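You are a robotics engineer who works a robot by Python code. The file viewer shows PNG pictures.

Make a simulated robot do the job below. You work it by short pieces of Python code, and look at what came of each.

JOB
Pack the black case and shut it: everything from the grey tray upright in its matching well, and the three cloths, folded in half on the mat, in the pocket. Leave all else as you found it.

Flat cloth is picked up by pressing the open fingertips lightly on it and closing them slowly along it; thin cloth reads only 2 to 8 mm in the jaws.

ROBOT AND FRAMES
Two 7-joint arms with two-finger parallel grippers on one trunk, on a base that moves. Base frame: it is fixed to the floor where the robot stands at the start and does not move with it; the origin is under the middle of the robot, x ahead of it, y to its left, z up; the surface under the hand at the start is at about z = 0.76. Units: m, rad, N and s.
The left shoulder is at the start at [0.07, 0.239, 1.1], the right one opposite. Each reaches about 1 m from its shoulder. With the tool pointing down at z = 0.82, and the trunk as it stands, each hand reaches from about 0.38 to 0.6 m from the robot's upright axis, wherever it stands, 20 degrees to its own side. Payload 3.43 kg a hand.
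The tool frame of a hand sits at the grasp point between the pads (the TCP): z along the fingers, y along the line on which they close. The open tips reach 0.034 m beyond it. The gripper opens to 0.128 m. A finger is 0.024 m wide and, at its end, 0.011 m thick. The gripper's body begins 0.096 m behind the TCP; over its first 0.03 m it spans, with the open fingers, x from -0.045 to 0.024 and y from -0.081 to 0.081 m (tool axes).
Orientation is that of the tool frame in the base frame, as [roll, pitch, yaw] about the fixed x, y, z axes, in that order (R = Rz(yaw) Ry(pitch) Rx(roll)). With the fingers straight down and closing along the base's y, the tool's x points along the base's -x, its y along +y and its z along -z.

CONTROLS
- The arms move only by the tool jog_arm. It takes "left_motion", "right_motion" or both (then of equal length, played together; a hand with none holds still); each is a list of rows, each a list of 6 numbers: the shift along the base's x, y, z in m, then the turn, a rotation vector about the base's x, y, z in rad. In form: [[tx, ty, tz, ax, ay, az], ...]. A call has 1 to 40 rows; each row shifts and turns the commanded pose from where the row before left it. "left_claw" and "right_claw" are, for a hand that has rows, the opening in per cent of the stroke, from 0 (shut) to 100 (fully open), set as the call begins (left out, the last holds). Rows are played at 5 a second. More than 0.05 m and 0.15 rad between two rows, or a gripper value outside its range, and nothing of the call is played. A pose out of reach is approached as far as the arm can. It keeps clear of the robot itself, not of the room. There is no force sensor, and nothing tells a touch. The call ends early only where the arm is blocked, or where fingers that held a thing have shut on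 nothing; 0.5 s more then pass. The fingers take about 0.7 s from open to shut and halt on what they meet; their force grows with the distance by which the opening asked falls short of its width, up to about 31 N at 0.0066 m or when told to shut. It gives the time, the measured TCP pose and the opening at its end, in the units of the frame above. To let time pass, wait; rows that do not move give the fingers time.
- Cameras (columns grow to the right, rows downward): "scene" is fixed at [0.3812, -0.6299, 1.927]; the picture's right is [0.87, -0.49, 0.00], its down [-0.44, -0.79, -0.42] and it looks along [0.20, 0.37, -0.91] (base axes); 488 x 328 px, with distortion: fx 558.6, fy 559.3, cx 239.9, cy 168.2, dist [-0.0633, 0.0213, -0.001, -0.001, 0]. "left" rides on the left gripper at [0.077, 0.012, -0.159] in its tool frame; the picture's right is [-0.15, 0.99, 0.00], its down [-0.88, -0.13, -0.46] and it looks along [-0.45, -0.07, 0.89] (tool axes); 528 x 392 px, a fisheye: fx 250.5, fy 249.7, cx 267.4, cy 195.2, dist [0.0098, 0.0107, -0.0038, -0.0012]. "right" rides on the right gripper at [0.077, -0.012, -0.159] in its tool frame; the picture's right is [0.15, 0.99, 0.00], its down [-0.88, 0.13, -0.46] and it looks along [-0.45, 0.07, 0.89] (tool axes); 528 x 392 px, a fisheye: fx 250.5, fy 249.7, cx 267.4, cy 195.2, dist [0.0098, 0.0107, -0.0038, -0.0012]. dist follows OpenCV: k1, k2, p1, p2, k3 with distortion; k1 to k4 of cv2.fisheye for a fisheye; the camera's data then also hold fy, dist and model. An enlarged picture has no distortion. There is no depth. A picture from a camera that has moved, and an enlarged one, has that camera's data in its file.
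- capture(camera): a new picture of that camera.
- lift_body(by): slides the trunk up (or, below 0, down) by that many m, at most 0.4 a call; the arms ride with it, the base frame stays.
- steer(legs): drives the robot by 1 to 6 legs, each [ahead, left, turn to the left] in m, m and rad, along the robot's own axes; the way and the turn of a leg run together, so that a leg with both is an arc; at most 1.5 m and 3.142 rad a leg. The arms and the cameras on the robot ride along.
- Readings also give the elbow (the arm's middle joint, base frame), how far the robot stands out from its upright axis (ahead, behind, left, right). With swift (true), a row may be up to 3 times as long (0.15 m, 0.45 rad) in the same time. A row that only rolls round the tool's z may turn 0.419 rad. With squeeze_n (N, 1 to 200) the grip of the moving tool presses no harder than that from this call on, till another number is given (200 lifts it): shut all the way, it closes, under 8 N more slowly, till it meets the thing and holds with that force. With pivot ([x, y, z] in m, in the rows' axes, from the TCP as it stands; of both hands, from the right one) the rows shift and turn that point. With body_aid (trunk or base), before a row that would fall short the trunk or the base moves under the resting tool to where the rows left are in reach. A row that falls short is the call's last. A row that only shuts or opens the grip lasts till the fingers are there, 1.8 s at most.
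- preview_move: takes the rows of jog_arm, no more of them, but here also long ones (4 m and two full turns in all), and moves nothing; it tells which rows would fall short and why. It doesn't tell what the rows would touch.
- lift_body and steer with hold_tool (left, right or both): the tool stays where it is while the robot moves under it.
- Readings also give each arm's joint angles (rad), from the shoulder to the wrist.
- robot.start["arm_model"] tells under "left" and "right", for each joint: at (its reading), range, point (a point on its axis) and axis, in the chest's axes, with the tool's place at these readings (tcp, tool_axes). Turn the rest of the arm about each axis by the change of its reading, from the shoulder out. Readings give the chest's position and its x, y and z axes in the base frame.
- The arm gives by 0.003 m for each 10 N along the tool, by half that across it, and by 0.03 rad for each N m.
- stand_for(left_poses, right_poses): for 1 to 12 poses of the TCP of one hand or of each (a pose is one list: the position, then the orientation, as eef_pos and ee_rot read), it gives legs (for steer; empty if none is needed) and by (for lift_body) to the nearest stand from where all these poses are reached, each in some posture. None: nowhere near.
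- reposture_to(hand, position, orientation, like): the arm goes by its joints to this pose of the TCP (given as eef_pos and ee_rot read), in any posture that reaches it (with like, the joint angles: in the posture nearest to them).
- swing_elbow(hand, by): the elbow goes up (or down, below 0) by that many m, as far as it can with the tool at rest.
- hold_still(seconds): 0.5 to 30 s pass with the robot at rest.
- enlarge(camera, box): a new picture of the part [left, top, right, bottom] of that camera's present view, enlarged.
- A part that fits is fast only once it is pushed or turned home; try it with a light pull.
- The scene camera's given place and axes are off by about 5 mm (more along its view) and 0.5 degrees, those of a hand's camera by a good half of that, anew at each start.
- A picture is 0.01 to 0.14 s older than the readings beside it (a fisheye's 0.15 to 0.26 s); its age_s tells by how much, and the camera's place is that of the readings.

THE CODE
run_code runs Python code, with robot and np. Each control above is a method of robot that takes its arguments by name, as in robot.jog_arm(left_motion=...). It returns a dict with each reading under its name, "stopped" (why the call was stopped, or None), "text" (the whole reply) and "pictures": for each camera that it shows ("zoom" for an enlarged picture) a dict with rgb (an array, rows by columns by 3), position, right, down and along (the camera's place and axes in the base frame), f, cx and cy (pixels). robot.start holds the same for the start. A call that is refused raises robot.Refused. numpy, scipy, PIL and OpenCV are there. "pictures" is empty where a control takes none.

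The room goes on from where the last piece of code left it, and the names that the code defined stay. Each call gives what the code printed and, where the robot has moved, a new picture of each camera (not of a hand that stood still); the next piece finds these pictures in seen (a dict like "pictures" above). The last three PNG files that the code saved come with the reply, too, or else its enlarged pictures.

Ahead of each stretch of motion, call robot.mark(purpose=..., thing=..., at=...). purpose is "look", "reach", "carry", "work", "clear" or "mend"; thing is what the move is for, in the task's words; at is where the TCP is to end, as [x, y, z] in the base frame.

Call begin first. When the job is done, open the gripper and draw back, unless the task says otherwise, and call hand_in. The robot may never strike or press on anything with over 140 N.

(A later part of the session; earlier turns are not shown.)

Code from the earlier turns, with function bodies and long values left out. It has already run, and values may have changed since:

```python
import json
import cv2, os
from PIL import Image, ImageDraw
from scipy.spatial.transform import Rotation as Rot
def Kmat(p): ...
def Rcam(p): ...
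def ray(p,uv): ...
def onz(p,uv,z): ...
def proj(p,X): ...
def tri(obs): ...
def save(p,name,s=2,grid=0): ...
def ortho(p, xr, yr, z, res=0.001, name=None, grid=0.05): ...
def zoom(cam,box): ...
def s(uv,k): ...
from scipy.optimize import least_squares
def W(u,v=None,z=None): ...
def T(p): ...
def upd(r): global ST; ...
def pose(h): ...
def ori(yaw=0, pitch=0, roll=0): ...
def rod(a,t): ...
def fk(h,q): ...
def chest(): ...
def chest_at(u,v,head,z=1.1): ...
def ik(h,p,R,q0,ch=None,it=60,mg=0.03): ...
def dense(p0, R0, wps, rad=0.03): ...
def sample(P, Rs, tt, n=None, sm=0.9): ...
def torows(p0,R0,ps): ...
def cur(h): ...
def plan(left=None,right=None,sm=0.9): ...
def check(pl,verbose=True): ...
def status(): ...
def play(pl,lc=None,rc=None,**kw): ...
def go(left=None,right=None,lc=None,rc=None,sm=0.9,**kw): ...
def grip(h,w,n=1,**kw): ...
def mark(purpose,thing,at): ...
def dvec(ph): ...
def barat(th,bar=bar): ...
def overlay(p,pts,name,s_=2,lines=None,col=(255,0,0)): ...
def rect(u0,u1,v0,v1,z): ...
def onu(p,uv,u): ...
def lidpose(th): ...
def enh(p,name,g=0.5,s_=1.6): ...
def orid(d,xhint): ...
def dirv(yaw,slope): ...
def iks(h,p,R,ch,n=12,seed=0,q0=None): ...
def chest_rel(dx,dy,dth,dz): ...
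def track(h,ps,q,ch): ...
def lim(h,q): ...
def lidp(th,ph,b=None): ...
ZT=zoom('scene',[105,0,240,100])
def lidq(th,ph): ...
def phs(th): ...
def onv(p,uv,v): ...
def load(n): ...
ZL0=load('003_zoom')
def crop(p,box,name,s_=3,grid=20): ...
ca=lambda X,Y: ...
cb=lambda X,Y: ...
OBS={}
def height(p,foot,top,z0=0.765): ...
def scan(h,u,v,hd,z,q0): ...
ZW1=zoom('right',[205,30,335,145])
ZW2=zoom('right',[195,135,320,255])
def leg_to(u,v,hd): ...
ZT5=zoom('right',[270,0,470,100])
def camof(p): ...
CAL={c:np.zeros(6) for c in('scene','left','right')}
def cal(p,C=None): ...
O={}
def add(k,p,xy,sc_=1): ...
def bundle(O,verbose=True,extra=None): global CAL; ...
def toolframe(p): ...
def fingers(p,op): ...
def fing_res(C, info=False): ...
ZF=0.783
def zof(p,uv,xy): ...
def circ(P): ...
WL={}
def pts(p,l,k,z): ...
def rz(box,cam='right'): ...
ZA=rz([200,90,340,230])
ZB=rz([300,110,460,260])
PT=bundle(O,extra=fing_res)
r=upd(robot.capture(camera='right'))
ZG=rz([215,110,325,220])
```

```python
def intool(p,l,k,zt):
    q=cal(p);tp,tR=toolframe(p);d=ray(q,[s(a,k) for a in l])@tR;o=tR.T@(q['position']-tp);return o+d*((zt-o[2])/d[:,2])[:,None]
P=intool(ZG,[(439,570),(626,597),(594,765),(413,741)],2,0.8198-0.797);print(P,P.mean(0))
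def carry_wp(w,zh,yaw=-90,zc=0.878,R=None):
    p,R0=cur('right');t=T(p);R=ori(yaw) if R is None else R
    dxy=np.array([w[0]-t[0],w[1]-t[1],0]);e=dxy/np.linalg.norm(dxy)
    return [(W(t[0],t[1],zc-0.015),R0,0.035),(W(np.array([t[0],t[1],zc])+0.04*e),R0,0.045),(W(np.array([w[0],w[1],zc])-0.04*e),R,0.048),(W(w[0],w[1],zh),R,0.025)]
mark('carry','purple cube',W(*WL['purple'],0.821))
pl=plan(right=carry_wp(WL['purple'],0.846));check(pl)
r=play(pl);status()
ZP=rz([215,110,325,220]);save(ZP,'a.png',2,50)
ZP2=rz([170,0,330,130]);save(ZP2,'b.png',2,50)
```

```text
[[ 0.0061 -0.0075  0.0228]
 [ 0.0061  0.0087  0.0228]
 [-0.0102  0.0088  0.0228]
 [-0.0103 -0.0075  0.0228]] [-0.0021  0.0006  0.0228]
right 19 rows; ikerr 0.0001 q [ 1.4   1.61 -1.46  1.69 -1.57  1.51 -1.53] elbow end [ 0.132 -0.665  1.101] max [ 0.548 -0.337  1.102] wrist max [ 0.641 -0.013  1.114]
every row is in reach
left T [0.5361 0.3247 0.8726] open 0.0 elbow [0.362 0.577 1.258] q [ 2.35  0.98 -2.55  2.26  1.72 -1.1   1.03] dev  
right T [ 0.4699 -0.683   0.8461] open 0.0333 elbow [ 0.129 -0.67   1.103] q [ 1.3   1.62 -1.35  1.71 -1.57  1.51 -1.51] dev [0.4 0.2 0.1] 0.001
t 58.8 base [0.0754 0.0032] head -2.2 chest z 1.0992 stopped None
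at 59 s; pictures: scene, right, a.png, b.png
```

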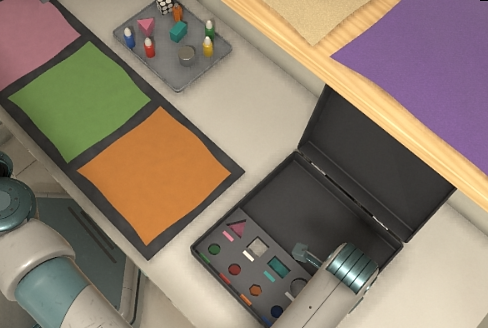

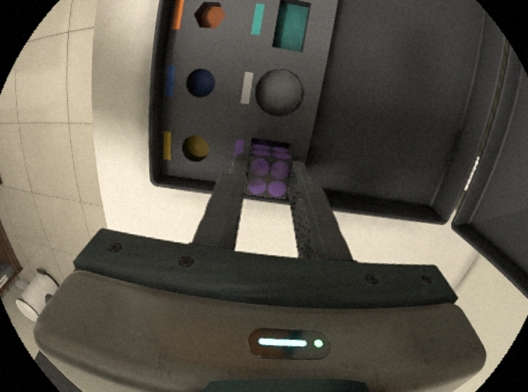

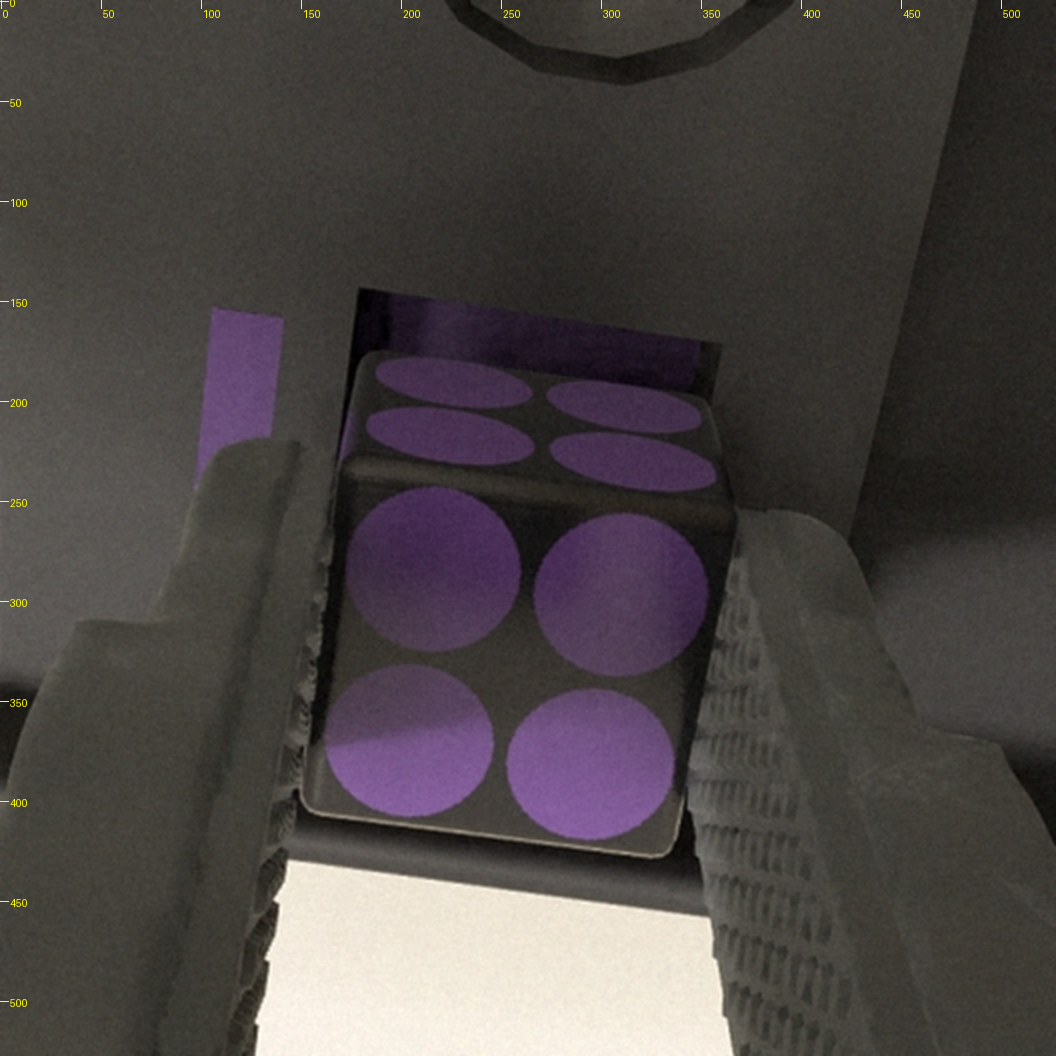

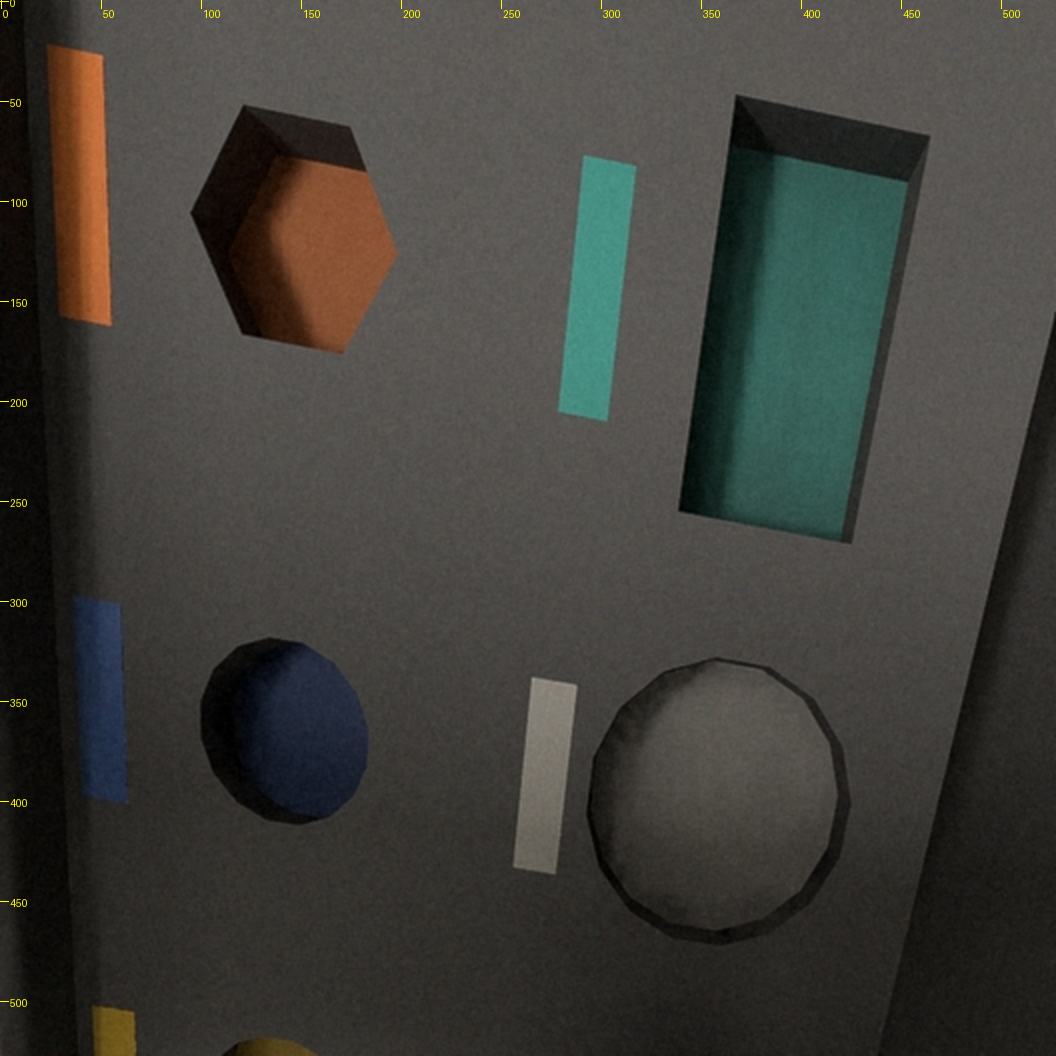

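```python
for zf in(0.782,0.783,0.784):
    a=pts(ZP,[(359,287),(722,344)],2,zf);t=pts(ZP2,[(735,94),(931,135),(852,544),(678,511)],2,zf);hx=pts(ZP2,[(243,105),(351,127),(398,254),(343,353),(242,334),(190,213)],2,zf)
    print(zf,'purple',a.mean(0)[:2]-[0,0.0181],np.linalg.norm(a[1]-a[0]),'teal',t.mean(0)[:2],'hex',hx.mean(0)[:2],np.degrees(np.arctan2(*(a[1]-a[0])[1::-1])))
P=intool(ZP,[(433,569),(621,594),(590,763),(409,740)],2,0.0228);print(P.mean(0),np.linalg.norm(np.roll(P,-1,0)-P,axis=1),np.degrees(np.arctan2(P[1,0]-P[0,0]+P[2,0]-P[3,0],P[1,1]-P[0,1]+P[2,1]-P[3,1])))
tp,tR=toolframe(ZP);print('cube bottom',T(tp+tR@(P.mean(0)+[0,0,0.0325])),T(tp))
# height of cube top by triangulation with the approach picture
print([T(tri([(cal(ZA),s(a,2)),(cal(ZG),s(b,2))])[0]) for a,b in [((481,463),(439,570)),((597,481),(626,597))]])
```

```text
0.782 purple [ 0.4704 -0.6824] 0.03649661786315233 teal [ 0.4709 -0.5574] hex [ 0.4003 -0.5571] -0.2881472769700841
0.783 purple [ 0.4704 -0.6822] 0.036333642837171574 teal [ 0.4709 -0.5576] hex [ 0.4005 -0.5573] -0.2881472769701359
0.784 purple [ 0.4703 -0.6819] 0.03617066781119082 teal [ 0.4708 -0.5578] hex [ 0.4008 -0.5575] -0.2881472769701882
[-0.002   0.0002  0.0228] [0.0163 0.0163 0.0163 0.0163] 0.7342898196934604
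cube bottom [ 0.4707 -0.6849  0.7902] [ 0.4706 -0.683   0.8455]
[array([ 0.623 , -0.0179,  0.8244]), array([ 0.6253, -0.004 ,  0.823 ])]
at 59 s; pictures: none, as the robot has not moved
```

```python
def insert(dxy,z,dyaw=0,dz1=0.003):
    p,R=cur('right');t=T(p);R2_=Rot.from_euler('z',np.radians(dyaw))*R
    r=go(right=[(W(t[0]+dxy[0],t[1]+dxy[1],t[2]-dz1),R2_,0.005),(W(t[0]+dxy[0],t[1]+dxy[1],z),R2_,0.009)],sm=0.6);status();return r
insert((-0.0003,0.0026),0.8212)
ZP=rz([215,110,325,220]);save(ZP,'a.png',1.5,50)
```

```text
left T [0.5359 0.3252 0.8723] open 0.0 elbow [0.362 0.577 1.258] q [ 2.35  0.98 -2.55  2.26  1.72 -1.1   1.03] dev  
right T [ 0.4695 -0.6816  0.826 ] open 0.0337 elbow [ 0.131 -0.669  1.102] q [ 1.26  1.61 -1.38  1.71 -1.57  1.45 -1.5 ] dev [ 0.3 -1.   4.8] 0.005
t 60.4 base [0.0754 0.0031] head -2.2 chest z 1.0992 stopped None
at 60 s; pictures: scene, right, a.png
```

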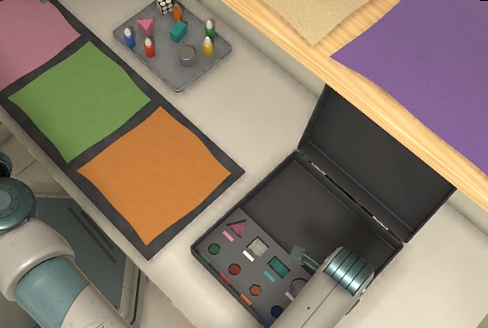

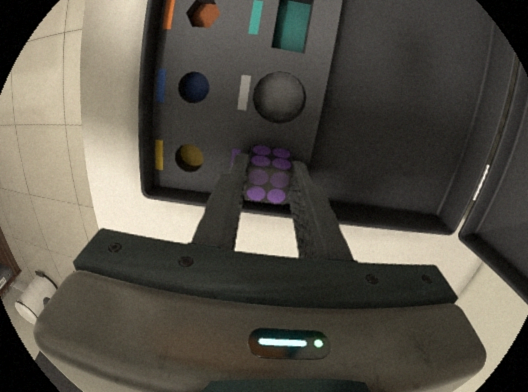

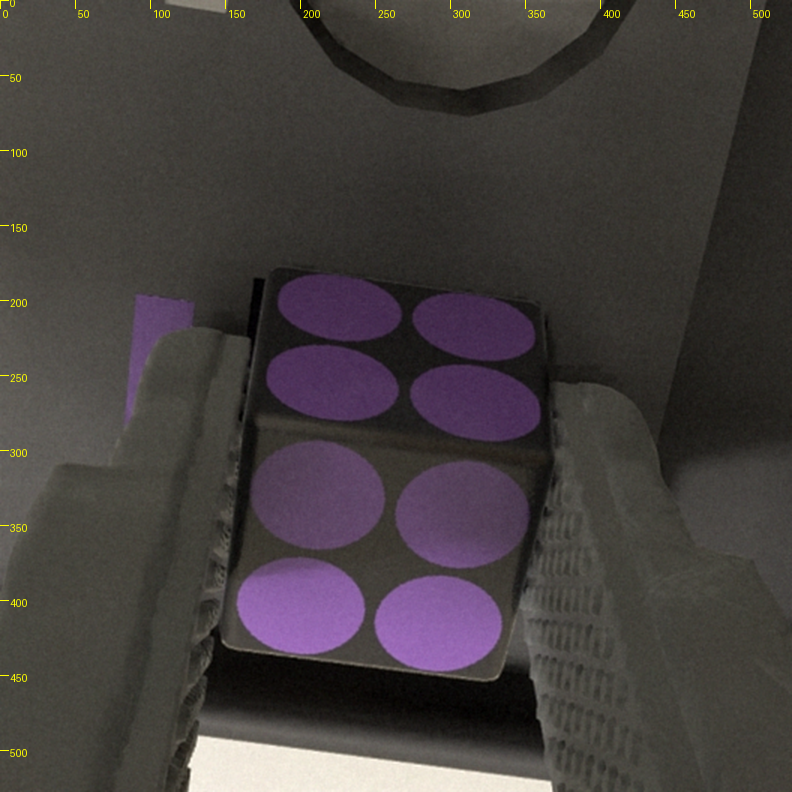

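```python
zs_=sorted(f[:-4] for f in os.listdir('pics') if f.endswith('zoom.png'));print(zs_[-5:])
ZPh=load(zs_[-3]);ZPh['cam']='right'
def cubefit(p,uvs,k,a=0.0328):
    h=a/2;q=a/4
    M=np.array([[q,-q,-h],[q,q,-h],[-q,q,-h],[-q,-q,-h],[h,-q,-q],[h,q,-q],[h,-q,q],[h,q,q]])
    tp,tR=toolframe(p);pc=cal(p);uv=np.array([s(x,k) for x in uvs])
    f=lambda x:(proj(pc,tp+(Rot.from_rotvec(x[3:]).apply(M)+x[:3])@tR.T)-uv).ravel()
    sol=least_squares(f,[0,0,0.04,0,0,0]);x=sol.x
    Cn=np.array([[h,-h,h],[h,h,h],[-h,h,h],[-h,-h,h]]);B=T(tp+(Rot.from_rotvec(x[3:]).apply(Cn)+x[:3])@tR.T)
    print('centre',x[:3],'rot',np.degrees(x[3:]).round(1),'rms',np.sqrt((sol.fun**2).mean()).round(2));print(B);return x
for a in(0.032,0.033):
    cubefit(ZPh,[(433,569),(621,594),(590,763),(409,740),(450,435),(633,461),(454,382),(624,406)],2,a)
    cubefit(ZP,[(317,494),(462,514),(438,622),(300,606),(332,382),(475,402),(339,307),(474,326)],1.5,a)
print(pts(ZP,[(253,278)],1.5,0.783),pts(ZP,[(135,294),(193,301)],1.5,0.783),pts(ZPh,[(359,287),(212,306),(284,318)],2,0.783))
for a,b in [((253,278),(359,287)),((135,294),(212,306)),((193,301),(284,318))]: print(T(tri([(cal(ZP),s(a,1.5)),(cal(ZPh),s(b,2))])[0]))
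```

```text
['107_zoom', '110_zoom', '113_zoom', '114_zoom', '117_zoom']
centre [ 0.0016 -0.0004  0.0319] rot [ 0.2  1.4 -0.5] rms 1.49
[[ 0.454  -0.665   0.7981]
 [ 0.486  -0.6648  0.798 ]
 [ 0.4862 -0.6968  0.7972]
 [ 0.4542 -0.697   0.7973]]
centre [ 0.0013 -0.0004  0.0238] rot [ 0.3 14.1 -0.3] rms 1.66
[[ 0.454  -0.6608  0.7902]
 [ 0.486  -0.6607  0.7902]
 [ 0.4861 -0.6918  0.7824]
 [ 0.4541 -0.6919  0.7824]]
centre [-0.0007  0.      0.0379] rot [ 0.2  1.4 -0.5] rms 1.49
[[ 0.4539 -0.6669  0.7917]
 [ 0.4869 -0.6666  0.7915]
 [ 0.4871 -0.6996  0.7906]
 [ 0.4541 -0.6998  0.7908]]
centre [-0.001  -0.0001  0.0295] rot [ 0.3 14.1 -0.3] rms 1.66
[[ 0.4539 -0.6626  0.7841]
 [ 0.4869 -0.6625  0.784 ]
 [ 0.4869 -0.6945  0.776 ]
 [ 0.4539 -0.6946  0.776 ]]
[ 0.4518 -0.6653  0.783 ] [[ 0.4379 -0.6694  0.783 ]
 [ 0.4449 -0.6692  0.783 ]] [[ 0.4522 -0.664   0.783 ]
 [ 0.4381 -0.668   0.783 ]
 [ 0.4453 -0.6681  0.783 ]]
[ 0.4529 -0.6557  0.8152]
[ 0.441  -0.6593  0.8147]
[ 0.4467 -0.661   0.809 ]
at 60 s; pictures: none, as the robot has not moved
```

```python
p,R=pose('right');c=p+R.apply([-0.001,0,0.0295])
R2_=R*Rot.from_euler('y',np.radians(-12.5))
c1=c+W(0,-0.0013,0.001);c2=c1+[0,0,-0.0045]
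mark('mend','purple cube',c2-R2_.apply([-0.001,0,0.0295]))
r=go(right=[(c1-R2_.apply([-0.001,0,0.0295]),R2_,0.006),(c2-R2_.apply([-0.001,0,0.0295]),R2_,0.003)],sm=0.6);status()
ZP=rz([215,110,325,220]);save(ZP,'a.png',1.5,50)
```

```text
left T [0.536  0.3249 0.8728] open 0.0 elbow [0.362 0.577 1.259] q [ 2.35  0.98 -2.55  2.26  1.72 -1.1   1.03] dev  
right T [ 0.4698 -0.6761  0.8217] open 0.0333 elbow [ 0.135 -0.669  1.1  ] q [ 1.24  1.61 -1.37  1.87 -1.81  1.48 -1.31] dev [0.3 0.5 0.1] 0.002
t 61.8 base [0.0754 0.0032] head -2.2 chest z 1.0992 stopped None
at 62 s; pictures: scene, right, a.png
```

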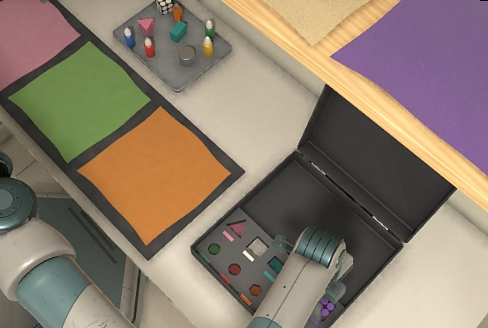

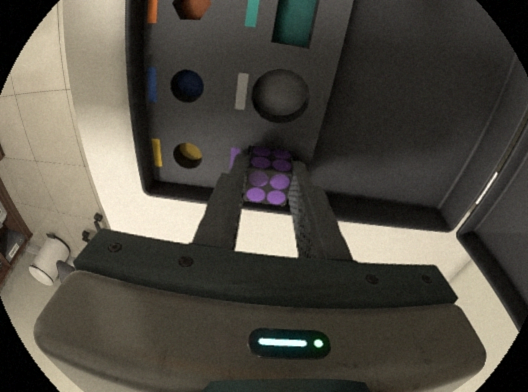

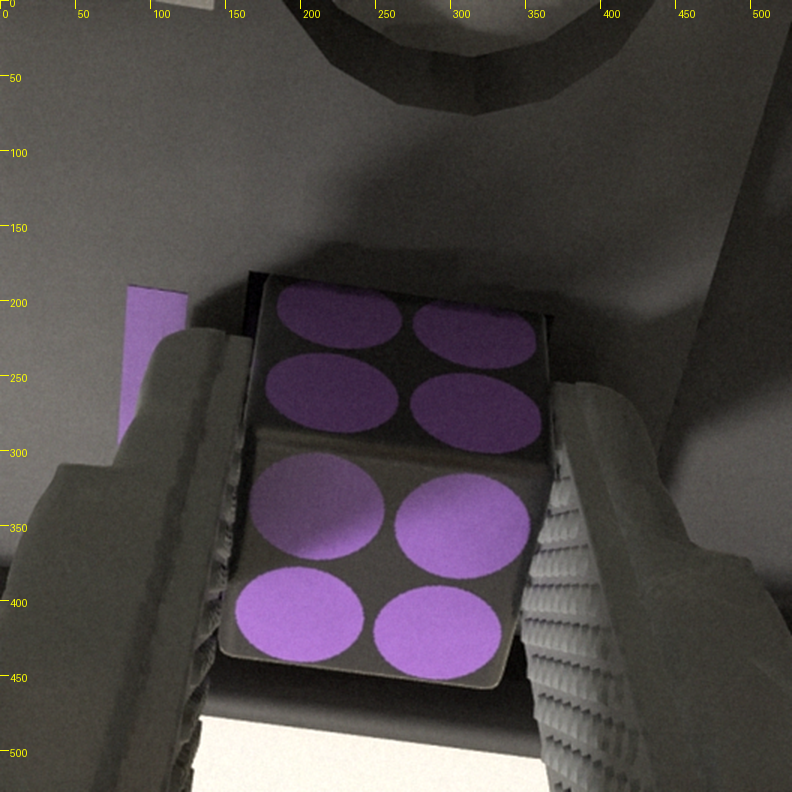

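```python
for zt in(0.794,0.797):print(circ(pts(ZA,[(326,860),(588,868),(450,757),(455,985),(364,787),(548,952),(550,792),(360,945)],2,zt)))
def back_wp(tg,R,zc=0.885,zh=0.868):
    p,R0=cur('right');t=T(p);dxy=np.array([tg[0]-t[0],tg[1]-t[1],0]);e=dxy/np.linalg.norm(dxy)
    return [(W(t[0],t[1],zc-0.015),R0,0.04),(W(np.array([t[0],t[1],zc])+0.04*e),R0,0.048),(W(np.array([tg[0],tg[1],zc])-0.03*e),R,0.049),(W(tg[0],tg[1],zh),R,0.03)]
mark('clear','purple cube',pose('right')[0]+[0,0,0.05])
r=grip('right',0.044)
mark('reach','grey cylinder',W(0.698,-0.0225,0.82))
r=go(right=back_wp((0.698,-0.0225),ori(0)),rc=0.056);status()
ZA2=rz([200,90,340,230]);ZB2=rz([290,110,450,260]);save(ZA2,'a.png',2,50);save(ZB2,'b.png',2,50)
ZS=zoom('scene',[280,270,350,328]);save(ZS,'c.png',1.5)
```

```text
(array([ 0.6971, -0.0212]), np.float64(0.0203040537619028))
(array([ 0.6954, -0.0211]), np.float64(0.020043680515896212))
left T [0.5362 0.3263 0.872 ] open 0.0 elbow [0.361 0.577 1.259] q [ 2.35  0.98 -2.55  2.26  1.72 -1.1   1.04] dev  
right T [ 0.698  -0.0228  0.8672] open 0.0563 elbow [ 0.551 -0.329  1.067] q [ 1.48  0.25 -1.42  1.52 -1.66  1.7  -1.91] dev [-0.  -0.3 -0.8] 0.006
t 67.2 base [0.0754 0.0032] head -2.2 chest z 1.0989 stopped None
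at 67 s; pictures: scene, right, a.png, b.png, c.png
```

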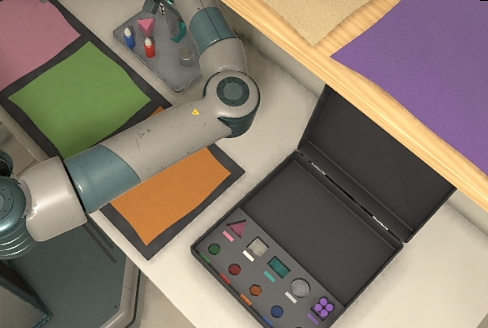

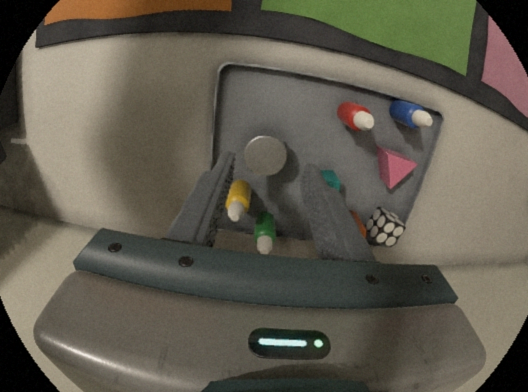

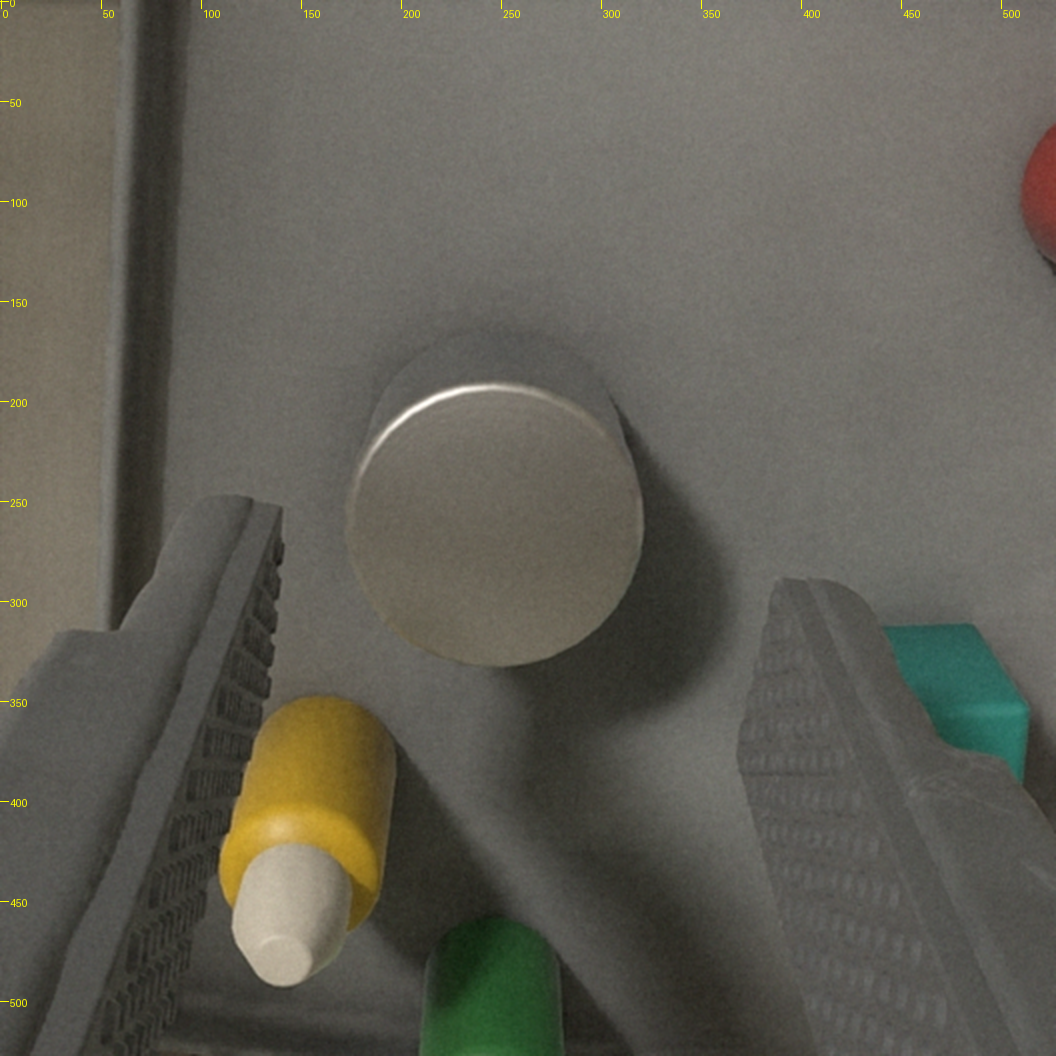

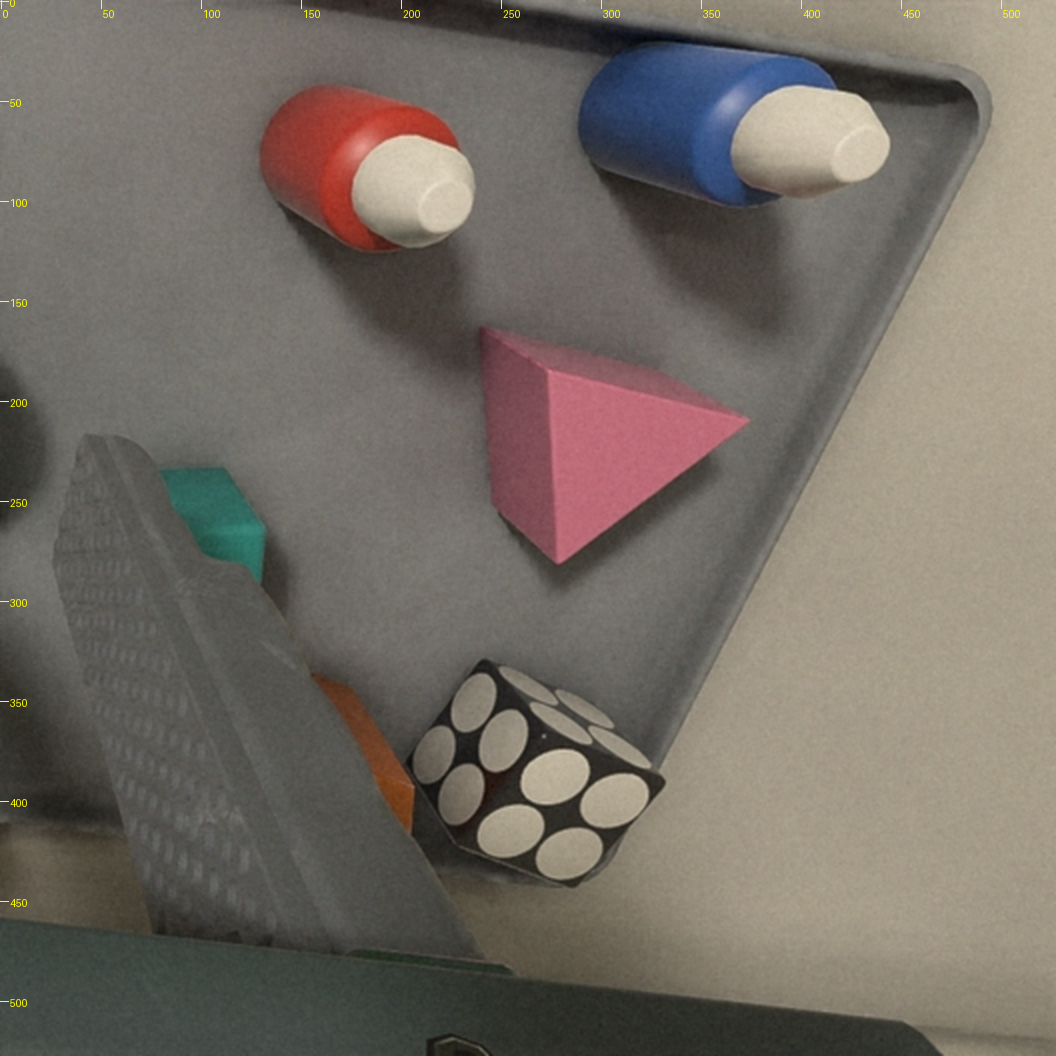

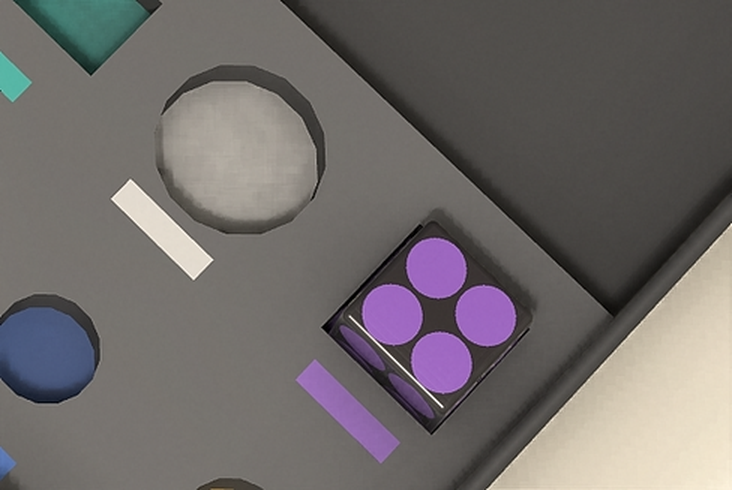

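```python
N={'red':((249,478),(445,205)),'blue':((605,393),(860,155)),'pink0':((388,553),(548,369)),'pink1':((579,574),(750,420)),'pink2':((429,708),(558,564)),'pink0b':((334,498),(480,325)),
 'wdNR':((457,882),(555,776)),'wdNL':((517,896),(615,800)),'wdFR':((427,930),(511,831)),'wdFL':((484,943),(569,853))}
for k,(a,b) in N.items():
    X,e=tri([(cal(ZB),s(a,2)),(cal(ZB2),s(b,2))]);print(k,T(X),np.round(e,4))
for zt in(0.793,0.795,0.797):
    print(zt,circ(pts(ZA,[(326,860),(588,868),(450,757),(455,985),(364,787),(548,952),(550,792),(360,945)],2,zt)),circ(pts(ZA2,[(346,520),(644,525),(495,381),(493,667),(390,420),(600,626),(603,424),(390,627)],2,zt)))
print('foot',pts(ZA2,[(495,327)],2,0.765),pts(ZA,[(458,673)],2,0.765))
```

```text
red [0.6453 0.0605 0.8171] [0.0011 0.0011]
blue [0.628  0.1228 0.8161] [0.0004 0.0004]
pink0 [0.6771 0.1088 0.7797] [0.0009 0.0009]
pink1 [0.6809 0.1529 0.7806] [0.0006 0.0006]
pink2 [0.7195 0.1295 0.777 ] [0.0009 0.0009]
pink0b [0.6765 0.1074 0.749 ] [0.0008 0.0008]
wdNR [0.7734 0.1504 0.7769] [0.0006 0.0006]
wdNL [0.7786 0.1683 0.776 ] [0.0006 0.0006]
wdFR [0.7929 0.1484 0.7738] [0.0007 0.0007]
wdFL [0.7974 0.1655 0.7736] [0.0006 0.0006]
0.793 (array([ 0.6977, -0.0212]), np.float64(0.020390844843913035)) (array([ 0.6986, -0.0256]), np.float64(0.020998720397515405))
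0.795 (array([ 0.6965, -0.0211]), np.float64(0.020217262679913018)) (array([ 0.698 , -0.0257]), np.float64(0.020819351517335057))
0.797 (array([ 0.6954, -0.0211]), np.float64(0.020043680515896212)) (array([ 0.6973, -0.0257]), np.float64(0.020639982637164295))
foot [ 0.6767 -0.029   0.765 ] [ 0.6756 -0.022   0.765 ]
at 67 s; pictures: none, as the robot has not moved
```

```python
ZA3=rz([200,90,340,230]);ZB3=rz([290,110,450,260])
def shift(a,b,box):
    l,t,r_,bt=box;g=lambda p:cv2.cvtColor(p['rgb'],cv2.COLOR_RGB2GRAY).astype(np.float32)
    res=cv2.matchTemplate(g(b),g(a)[t:bt,l:r_],cv2.TM_CCOEFF_NORMED);_,m,_,loc=cv2.minMaxLoc(res);return loc[0]-l,loc[1]-t,round(m,3)
print(shift(ZA2,ZA3,(160,150,340,340)),shift(ZB2,ZB3,(220,150,390,300)))
for p in(ZA,ZB,ZA2,ZB2,ZA3,ZB3,seen['right']):print(T(p['position']),p['along'],p['age_s'])
print(json.load(open('now.json')) if os.path.getsize('now.json')<1500 else '')
```

```text
(0, 0, 0.988) (0, 0, 0.986)
[ 0.5637 -0.0141  1.0267] [ 0.4352  0.1304 -0.8908] 0.228
[ 0.5637 -0.0141  1.0267] [ 0.4352  0.1304 -0.8908] 0.228
[ 0.6212 -0.034   1.0259] [ 0.4151  0.1871 -0.8904] 0.214
[ 0.6212 -0.034   1.0259] [ 0.4151  0.1871 -0.8904] 0.214
[ 0.6212 -0.034   1.0259] [ 0.4151  0.1871 -0.8904] 0.214
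[ 0.6212 -0.034   1.0259] [ 0.4151  0.1871 -0.8904] 0.214
[ 0.6212 -0.034   1.0259] [ 0.4151  0.1871 -0.8904] 0.214
{'scene': 'pics/127_scene', 'right': 'pics/127_right', 'left': 'pics/127_left'}
at 67 s; pictures: 128_zoom.png, 129_zoom.png
```

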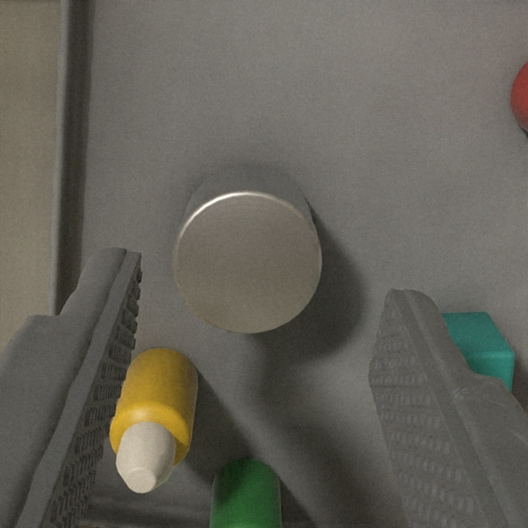

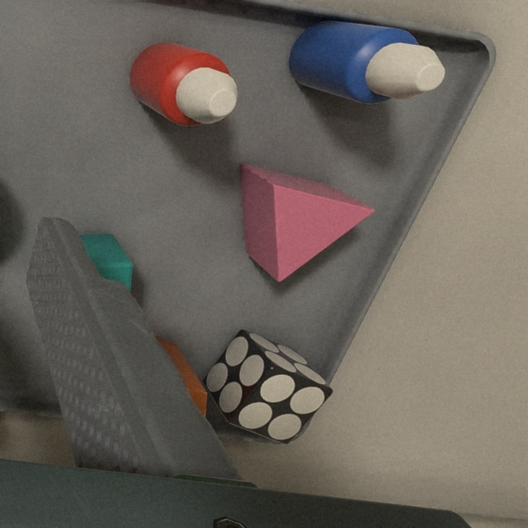

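```python
r=upd(robot.hold_still(seconds=0.5));status()
ZA3=rz([200,90,340,230]);ZB3=rz([290,110,450,260])
print(shift(ZA2,ZA3,(160,150,340,340)),shift(ZB2,ZB3,(220,150,390,300)),T(ZA3['position']),ZA3['along'])
save(ZA3,'a.png',2,50)
```

```text
left T [0.5362 0.3263 0.872 ] open 0.0 elbow [0.361 0.577 1.259] q [ 2.35  0.98 -2.55  2.26  1.72 -1.1   1.04] dev  
right T [ 0.6983 -0.0226  0.8674] open 0.0563 elbow [ 0.551 -0.328  1.067] q [ 1.48  0.24 -1.42  1.52 -1.66  1.7  -1.91] dev [ 0.3 -0.1 -0.6] 0.006
t 67.7 base [0.0754 0.0032] head -2.2 chest z 1.0988 stopped None
(0, -1, 0.984) (0, -1, 0.982) [ 0.6216 -0.0337  1.0262] [ 0.4149  0.1868 -0.8905]
at 68 s; pictures: scene, a.png
```

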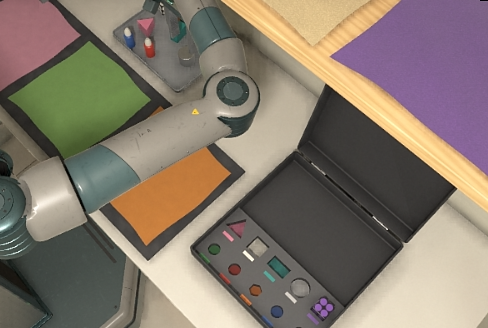

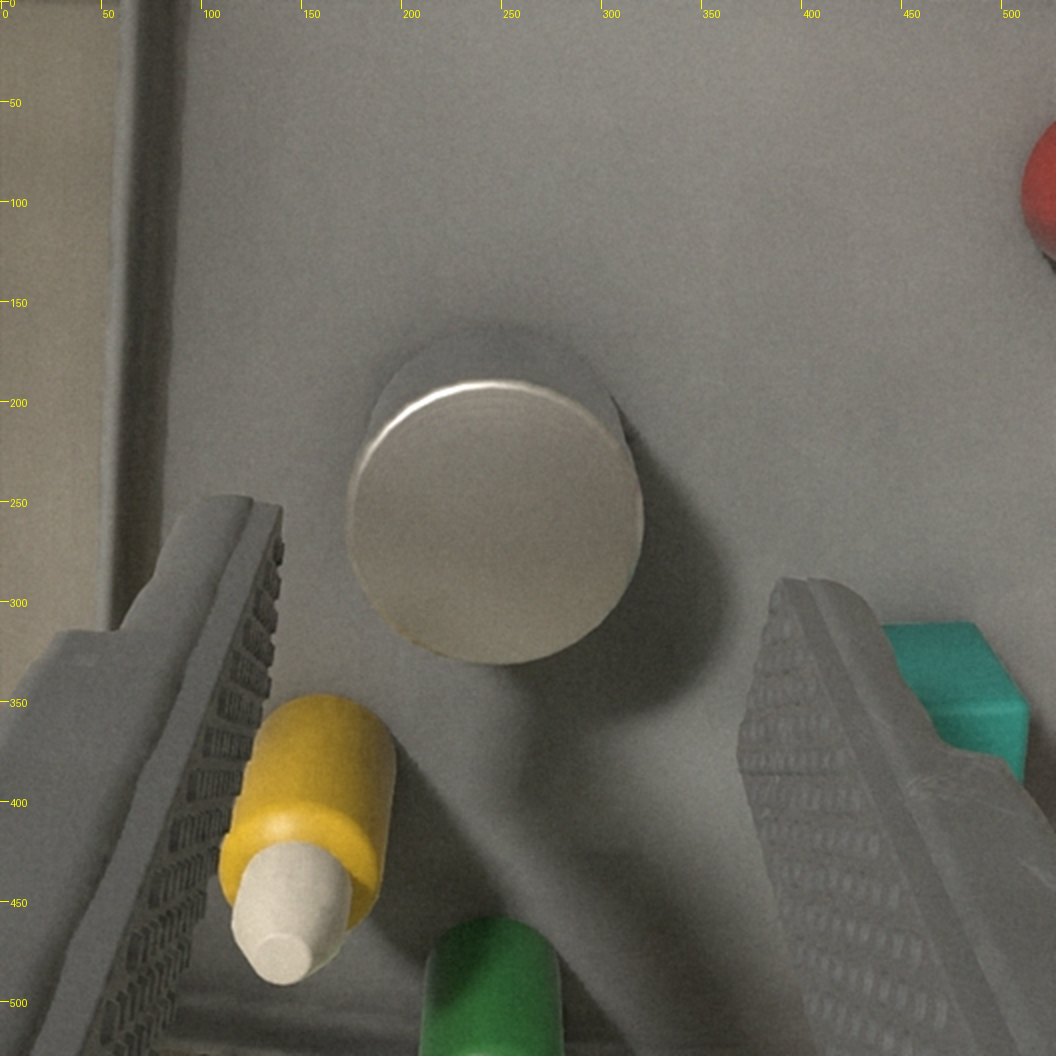

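```python
raws=sorted(f[:-4] for f in os.listdir('pics') if f.endswith('right.png'));print(raws[-10:])
def ld(n,cam):
    p=load(n);p['cam']=cam;return p
for n in raws[-10:]:print(n,T(load(n)['position']))
sa=load('054_scene');sb=load(sorted(f[:-4] for f in os.listdir('pics') if f.endswith('scene.png'))[-4])
g=lambda p:cv2.cvtColor(p['rgb'],cv2.COLOR_RGB2GRAY).astype(np.float32)
def sub(a,b,box):
    l,t,r_,bt=box;Wm=np.array([[1,0,l],[0,1,t]],np.float32)
    cc,Wm=cv2.findTransformECC(g(a)[t:bt,l:r_].copy(),g(b),Wm,cv2.MOTION_TRANSLATION,(3,100,1e-5),None,1);return round(cc,3),(Wm[:,2]-[l,t]).round(2)
print('tray',sub(sa,sb,(120,15,160,58)),'grey',sub(sa,sb,(178,30,220,68)))
im=np.hstack([cv2.resize(x['rgb'][0:100,105:240],None,fx=4,fy=4,interpolation=cv2.INTER_CUBIC) for x in(sa,sb)]);Image.fromarray(im).save('c.png')
```

```text
['095_right', '097_right', '104_right', '108_right', '109_right', '115_right', '118_right', '121_right', '127_right', '133_right']
095_right [ 0.6279 -0.1362  1.0923]
097_right [ 0.6278 -0.1358  1.0919]
104_right [ 0.5637 -0.0141  1.0267]
108_right [ 0.5629 -0.0133  0.9787]
109_right [ 0.5629 -0.0133  0.9787]
115_right [ 0.4588 -0.6064  1.0047]
118_right [ 0.4581 -0.6047  0.9846]
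121_right [ 0.4585 -0.5669  0.9601]
127_right [ 0.6212 -0.034   1.0259]
133_right [ 0.6216 -0.0337  1.0262]
tray (0.995, array([0.01, 0.04])) grey (0.988, array([0.03, 0.  ]))
at 68 s; pictures: c.png
```

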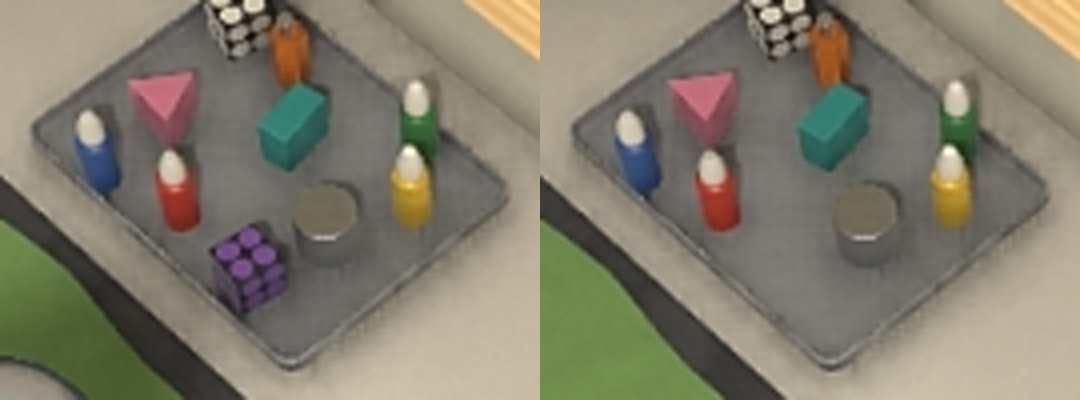

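```python
def refine(p,uv,win=4):
    im=p['rgb'].astype(np.float32);gr=im.max(2)
    c=np.array([[uv]],np.float32);cv2.cornerSubPix(gr,c,(win,win),(-1,-1),(3,40,0.01));return c[0,0]
gFL=W(0.548,0.198,0.768)
for n in ['095_right','097_right','104_right','108_right','127_right','133_right']:
    p=ld(n,'right');q=cal(p);out=[]
    for k,X in (('oFR',PT['oFR']),('oFL',PT['oFL']),('gFR',PT['gFR']),('gFL',gFL)):
        uv=proj(q,X)[0]
        if 6<uv[0]<520 and 6<uv[1]<385:
            uv2=refine(p,uv,5);out.append((k,T(onz(q,uv2,0.767))[:2].round(4).tolist()))
    print(n,p['age_s'],out)
```

```text
095_right 0.218 [('oFR', [0.5535, -0.3301]), ('oFL', [0.5576, -0.0782])]
097_right 0.224 [('oFR', [0.5526, -0.3328]), ('oFL', [0.5581, -0.0784])]
104_right 0.228 [('oFR', [0.5535, -0.3358]), ('oFL', [0.5581, -0.0773]), ('gFR', [0.5531, -0.0491]), ('gFL', [0.5479, 0.1988])]
108_right 0.22 [('oFR', [0.5534, -0.3372]), ('oFL', [0.5583, -0.0809]), ('gFR', [0.5537, -0.0519]), ('gFL', [0.5479, 0.199])]
127_right 0.214 [('oFR', [0.5505, -0.3367]), ('oFL', [0.558, -0.0812]), ('gFR', [0.553, -0.0524]), ('gFL', [0.5477, 0.1989])]
133_right 0.226 [('oFR', [0.5511, -0.3368]), ('oFL', [0.5572, -0.0811]), ('gFR', [0.5536, -0.0522]), ('gFL', [0.5477, 0.1989])]
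at 68 s; pictures: none, as the robot has not moved
```

```python
from scipy.ndimage import map_coordinates,gaussian_filter
def edges(p,P,Nn,rng=0.003,n=61,sig=1.0,sign=0):
    # P: T-frame points, Nn: T-frame search directions; returns offset (m) and strength
    q=cal(p);im=gaussian_filter(np.log(p['rgb'].astype(float)+12),(sig,sig,0));ts=np.linspace(-rng,rng,n);off=[];st=[]
    for a,b in zip(P,Nn):
        uv=proj(q,W(a+ts[:,None]*b))
        if uv.min()<1 or uv[:,0].max()>im.shape[1]-2 or uv[:,1].max()>im.shape[0]-2: off.append(0);st.append(0);continue
        v=np.array([map_coordinates(im[...,c],[uv[:,1],uv[:,0]],order=1) for c in range(3)]);gd=np.gradient(v,axis=1)
        gm=np.linalg.norm(gd,axis=0)*(1 if sign==0 else (np.sign(gd.sum(0))==sign));i=int(np.argmax(gm[2:-2]))+2
        w=np.clip(gm[max(0,i-4):i+5]-0.6*gm[i],0,None);off.append((ts[max(0,i-4):i+5]*w).sum()/max(w.sum(),1e-9));st.append(gm[i])
    return np.array(off),np.array(st)
def show(p,PP,name,s_=2,lines=None): overlay(cal(p),W(PP),name,s_,lines)
def fitcirc(p,c,r,z,a0=0,a1=360,rng=0.003,fixr=False,name=None,n=48,sign=0):
    an=np.radians(np.linspace(a0,a1,n,endpoint=False));Nn=np.c_[np.cos(an),np.sin(an),0*an];c=np.array(c[:2],float)
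    for it in range(2):
        P=np.r_[c,z]+r*Nn;o,st=edges(p,P,Nn,rng if it==0 else 0.0012,sign=sign);ok=st>0.25*np.median(st[st>0]);E=(P+o[:,None]*Nn)[ok]
        sol=least_squares(lambda x:np.r_[np.linalg.norm(E[:,:2]-x[:2],axis=1)-x[2],(x[2]-r)*(100 if fixr else 0)],np.r_[c,r],loss='cauchy',f_scale=0.0003,x_scale=1e-3);c,r=sol.x[:2],sol.x[2]
    if name:show(p,E,name)
    return c.round(5),round(2*r,5),round(float(np.median(np.abs(sol.fun)))*1000,2)
def polyv(kind,size):
    if kind=='rect':a,b=size;return np.array([[-a,-b],[a,-b],[a,b],[-a,b]])/2
    n={'tri':3,'hex':6}[kind];Rr=size/(2*np.sin(np.pi/n));an=np.arange(n)*2*np.pi/n;return Rr*np.c_[np.cos(an),np.sin(an)]
def fitpoly(p,V,c,yaw,z,rng=0.003,use=None,fix=False,name=None,m=10):
    x=np.array([c[0],c[1],np.radians(yaw),0.]);P0=[];N0=[]
    for i in (range(len(V)) if use is None else use):
        a,b=V[i],V[(i+1)%len(V)];e=(b-a)/np.linalg.norm(b-a)
        for t in np.linspace(.15,.85,m):P0.append(a+t*(b-a));N0.append([e[1],-e[0]])
    P0=np.array(P0);N0=np.array(N0)
    def tf(x):
        Rm=np.array([[np.cos(x[2]),-np.sin(x[2])],[np.sin(x[2]),np.cos(x[2])]]);Nn=N0@Rm.T;return P0@Rm.T+x[:2]+x[3]*Nn,Nn
    for it in range(2):
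        P,Nn=tf(x);P3=np.c_[P,np.full(len(P),z)];N3=np.c_[Nn,np.zeros(len(P))];o,st=edges(p,P3,N3,rng if it==0 else 0.0012);ok=st>0.15*np.median(st[st>0]);E=P3+o[:,None]*N3
        def f(x):
            P,Nn=tf(x);return np.r_[(((E[:,:2]-P)*Nn).sum(1))[ok],x[3]*(100 if fix else 0.01)]
        sol=least_squares(f,x,loss='cauchy',f_scale=0.0003,x_scale=[1e-3,1e-3,.03,1e-3]);x=sol.x
    if name:show(p,E[ok],name)
    return x[:2].round(5),round(np.degrees(x[2]),1),'grow %.2f'%(x[3]*1000),round(float(np.median(np.abs(sol.fun)))*1000,2)
for zt in(0.795,0.798):print(zt,fitcirc(ZA3,(0.6975,-0.0255),0.0205,zt,name='a.png'))
WS={'purple':polyv('rect',(0.0362,0.0362)),'white':polyv('rect',(0.0362,0.0362)),'teal':polyv('rect',(0.0262,0.0462)),'pink':polyv('tri',0.0472),'orange':polyv('hex',0.014)}
for k in WL:
    p=ZW1 if k in('green','red','pink','white') else ZW2
    print(k,fitpoly(p,WS[k],WL[k],0,ZF,0.0012) if k in WS else fitcirc(p,WL[k],0.0214 if k=='grey' else 0.0134,ZF,rng=0.0012))
for n in('115_right','118_right','121_right'):
    p=ld(n,'right');print(n,[fitcirc(p,WL[k],0.0214 if k=='grey' else 0.0134,ZF,rng=0.002)[:2] for k in('yellow','blue')])
for zt in(0.793,0.795,0.797):
    print(zt,'pink',fitpoly(ZB3,polyv('tri',0.0415),(0.686,0.118),-5,zt,0.004,name='b.png'))
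```

```text
0.795 (array([ 0.6981, -0.0254]), np.float64(0.04128), 0.08)
0.798 (array([ 0.6971, -0.0255]), np.float64(0.04075), 0.09)
green (array([ 0.4004, -0.4354]), np.float64(0.02642), 0.04)
red (array([ 0.4002, -0.4975]), np.float64(0.02637), 0.06)
blue (array([ 0.3996, -0.6214]), np.float64(0.0263), 0.06)
yellow (array([ 0.3994, -0.6832]), np.float64(0.02631), 0.08)
grey (array([ 0.4696, -0.6215]), np.float64(0.04242), 0.1)
orange (array([ 0.3999, -0.5594]), np.float64(-0.1), 'grow -0.04', 0.04)
pink (array([ 0.4702, -0.4351]), np.float64(-0.2), 'grow -0.30', 0.04)
white (array([ 0.4703, -0.4977]), np.float64(-0.2), 'grow 0.06', 0.04)
teal (array([ 0.4699, -0.5596]), np.float64(-0.2), 'grow -0.01', 0.04)
purple (array([ 0.4694, -0.6833]), np.float64(-0.1), 'grow -0.05', 0.06)
115_right [(array([ 0.3994, -0.6812]), np.float64(0.02544)), (array([ 0.4   , -0.6193]), np.float64(0.02559))]
118_right [(array([ 0.3996, -0.6823]), np.float64(0.02559)), (array([ 0.4001, -0.6207]), np.float64(0.0257))]
121_right [(array([ 0.3993, -0.6815]), np.float64(0.02529)), (array([ 0.3997, -0.62  ]), np.float64(0.02543))]
0.793 pink (array([0.6882, 0.1207]), np.float64(-5.3), 'grow 0.59', 0.05)
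0.795 pink (array([0.6877, 0.1193]), np.float64(-5.2), 'grow 0.50', 0.03)
0.797 pink (array([0.6871, 0.118 ]), np.float64(-5.2), 'grow 0.39', 0.04)
at 68 s; pictures: a.png, b.png
```

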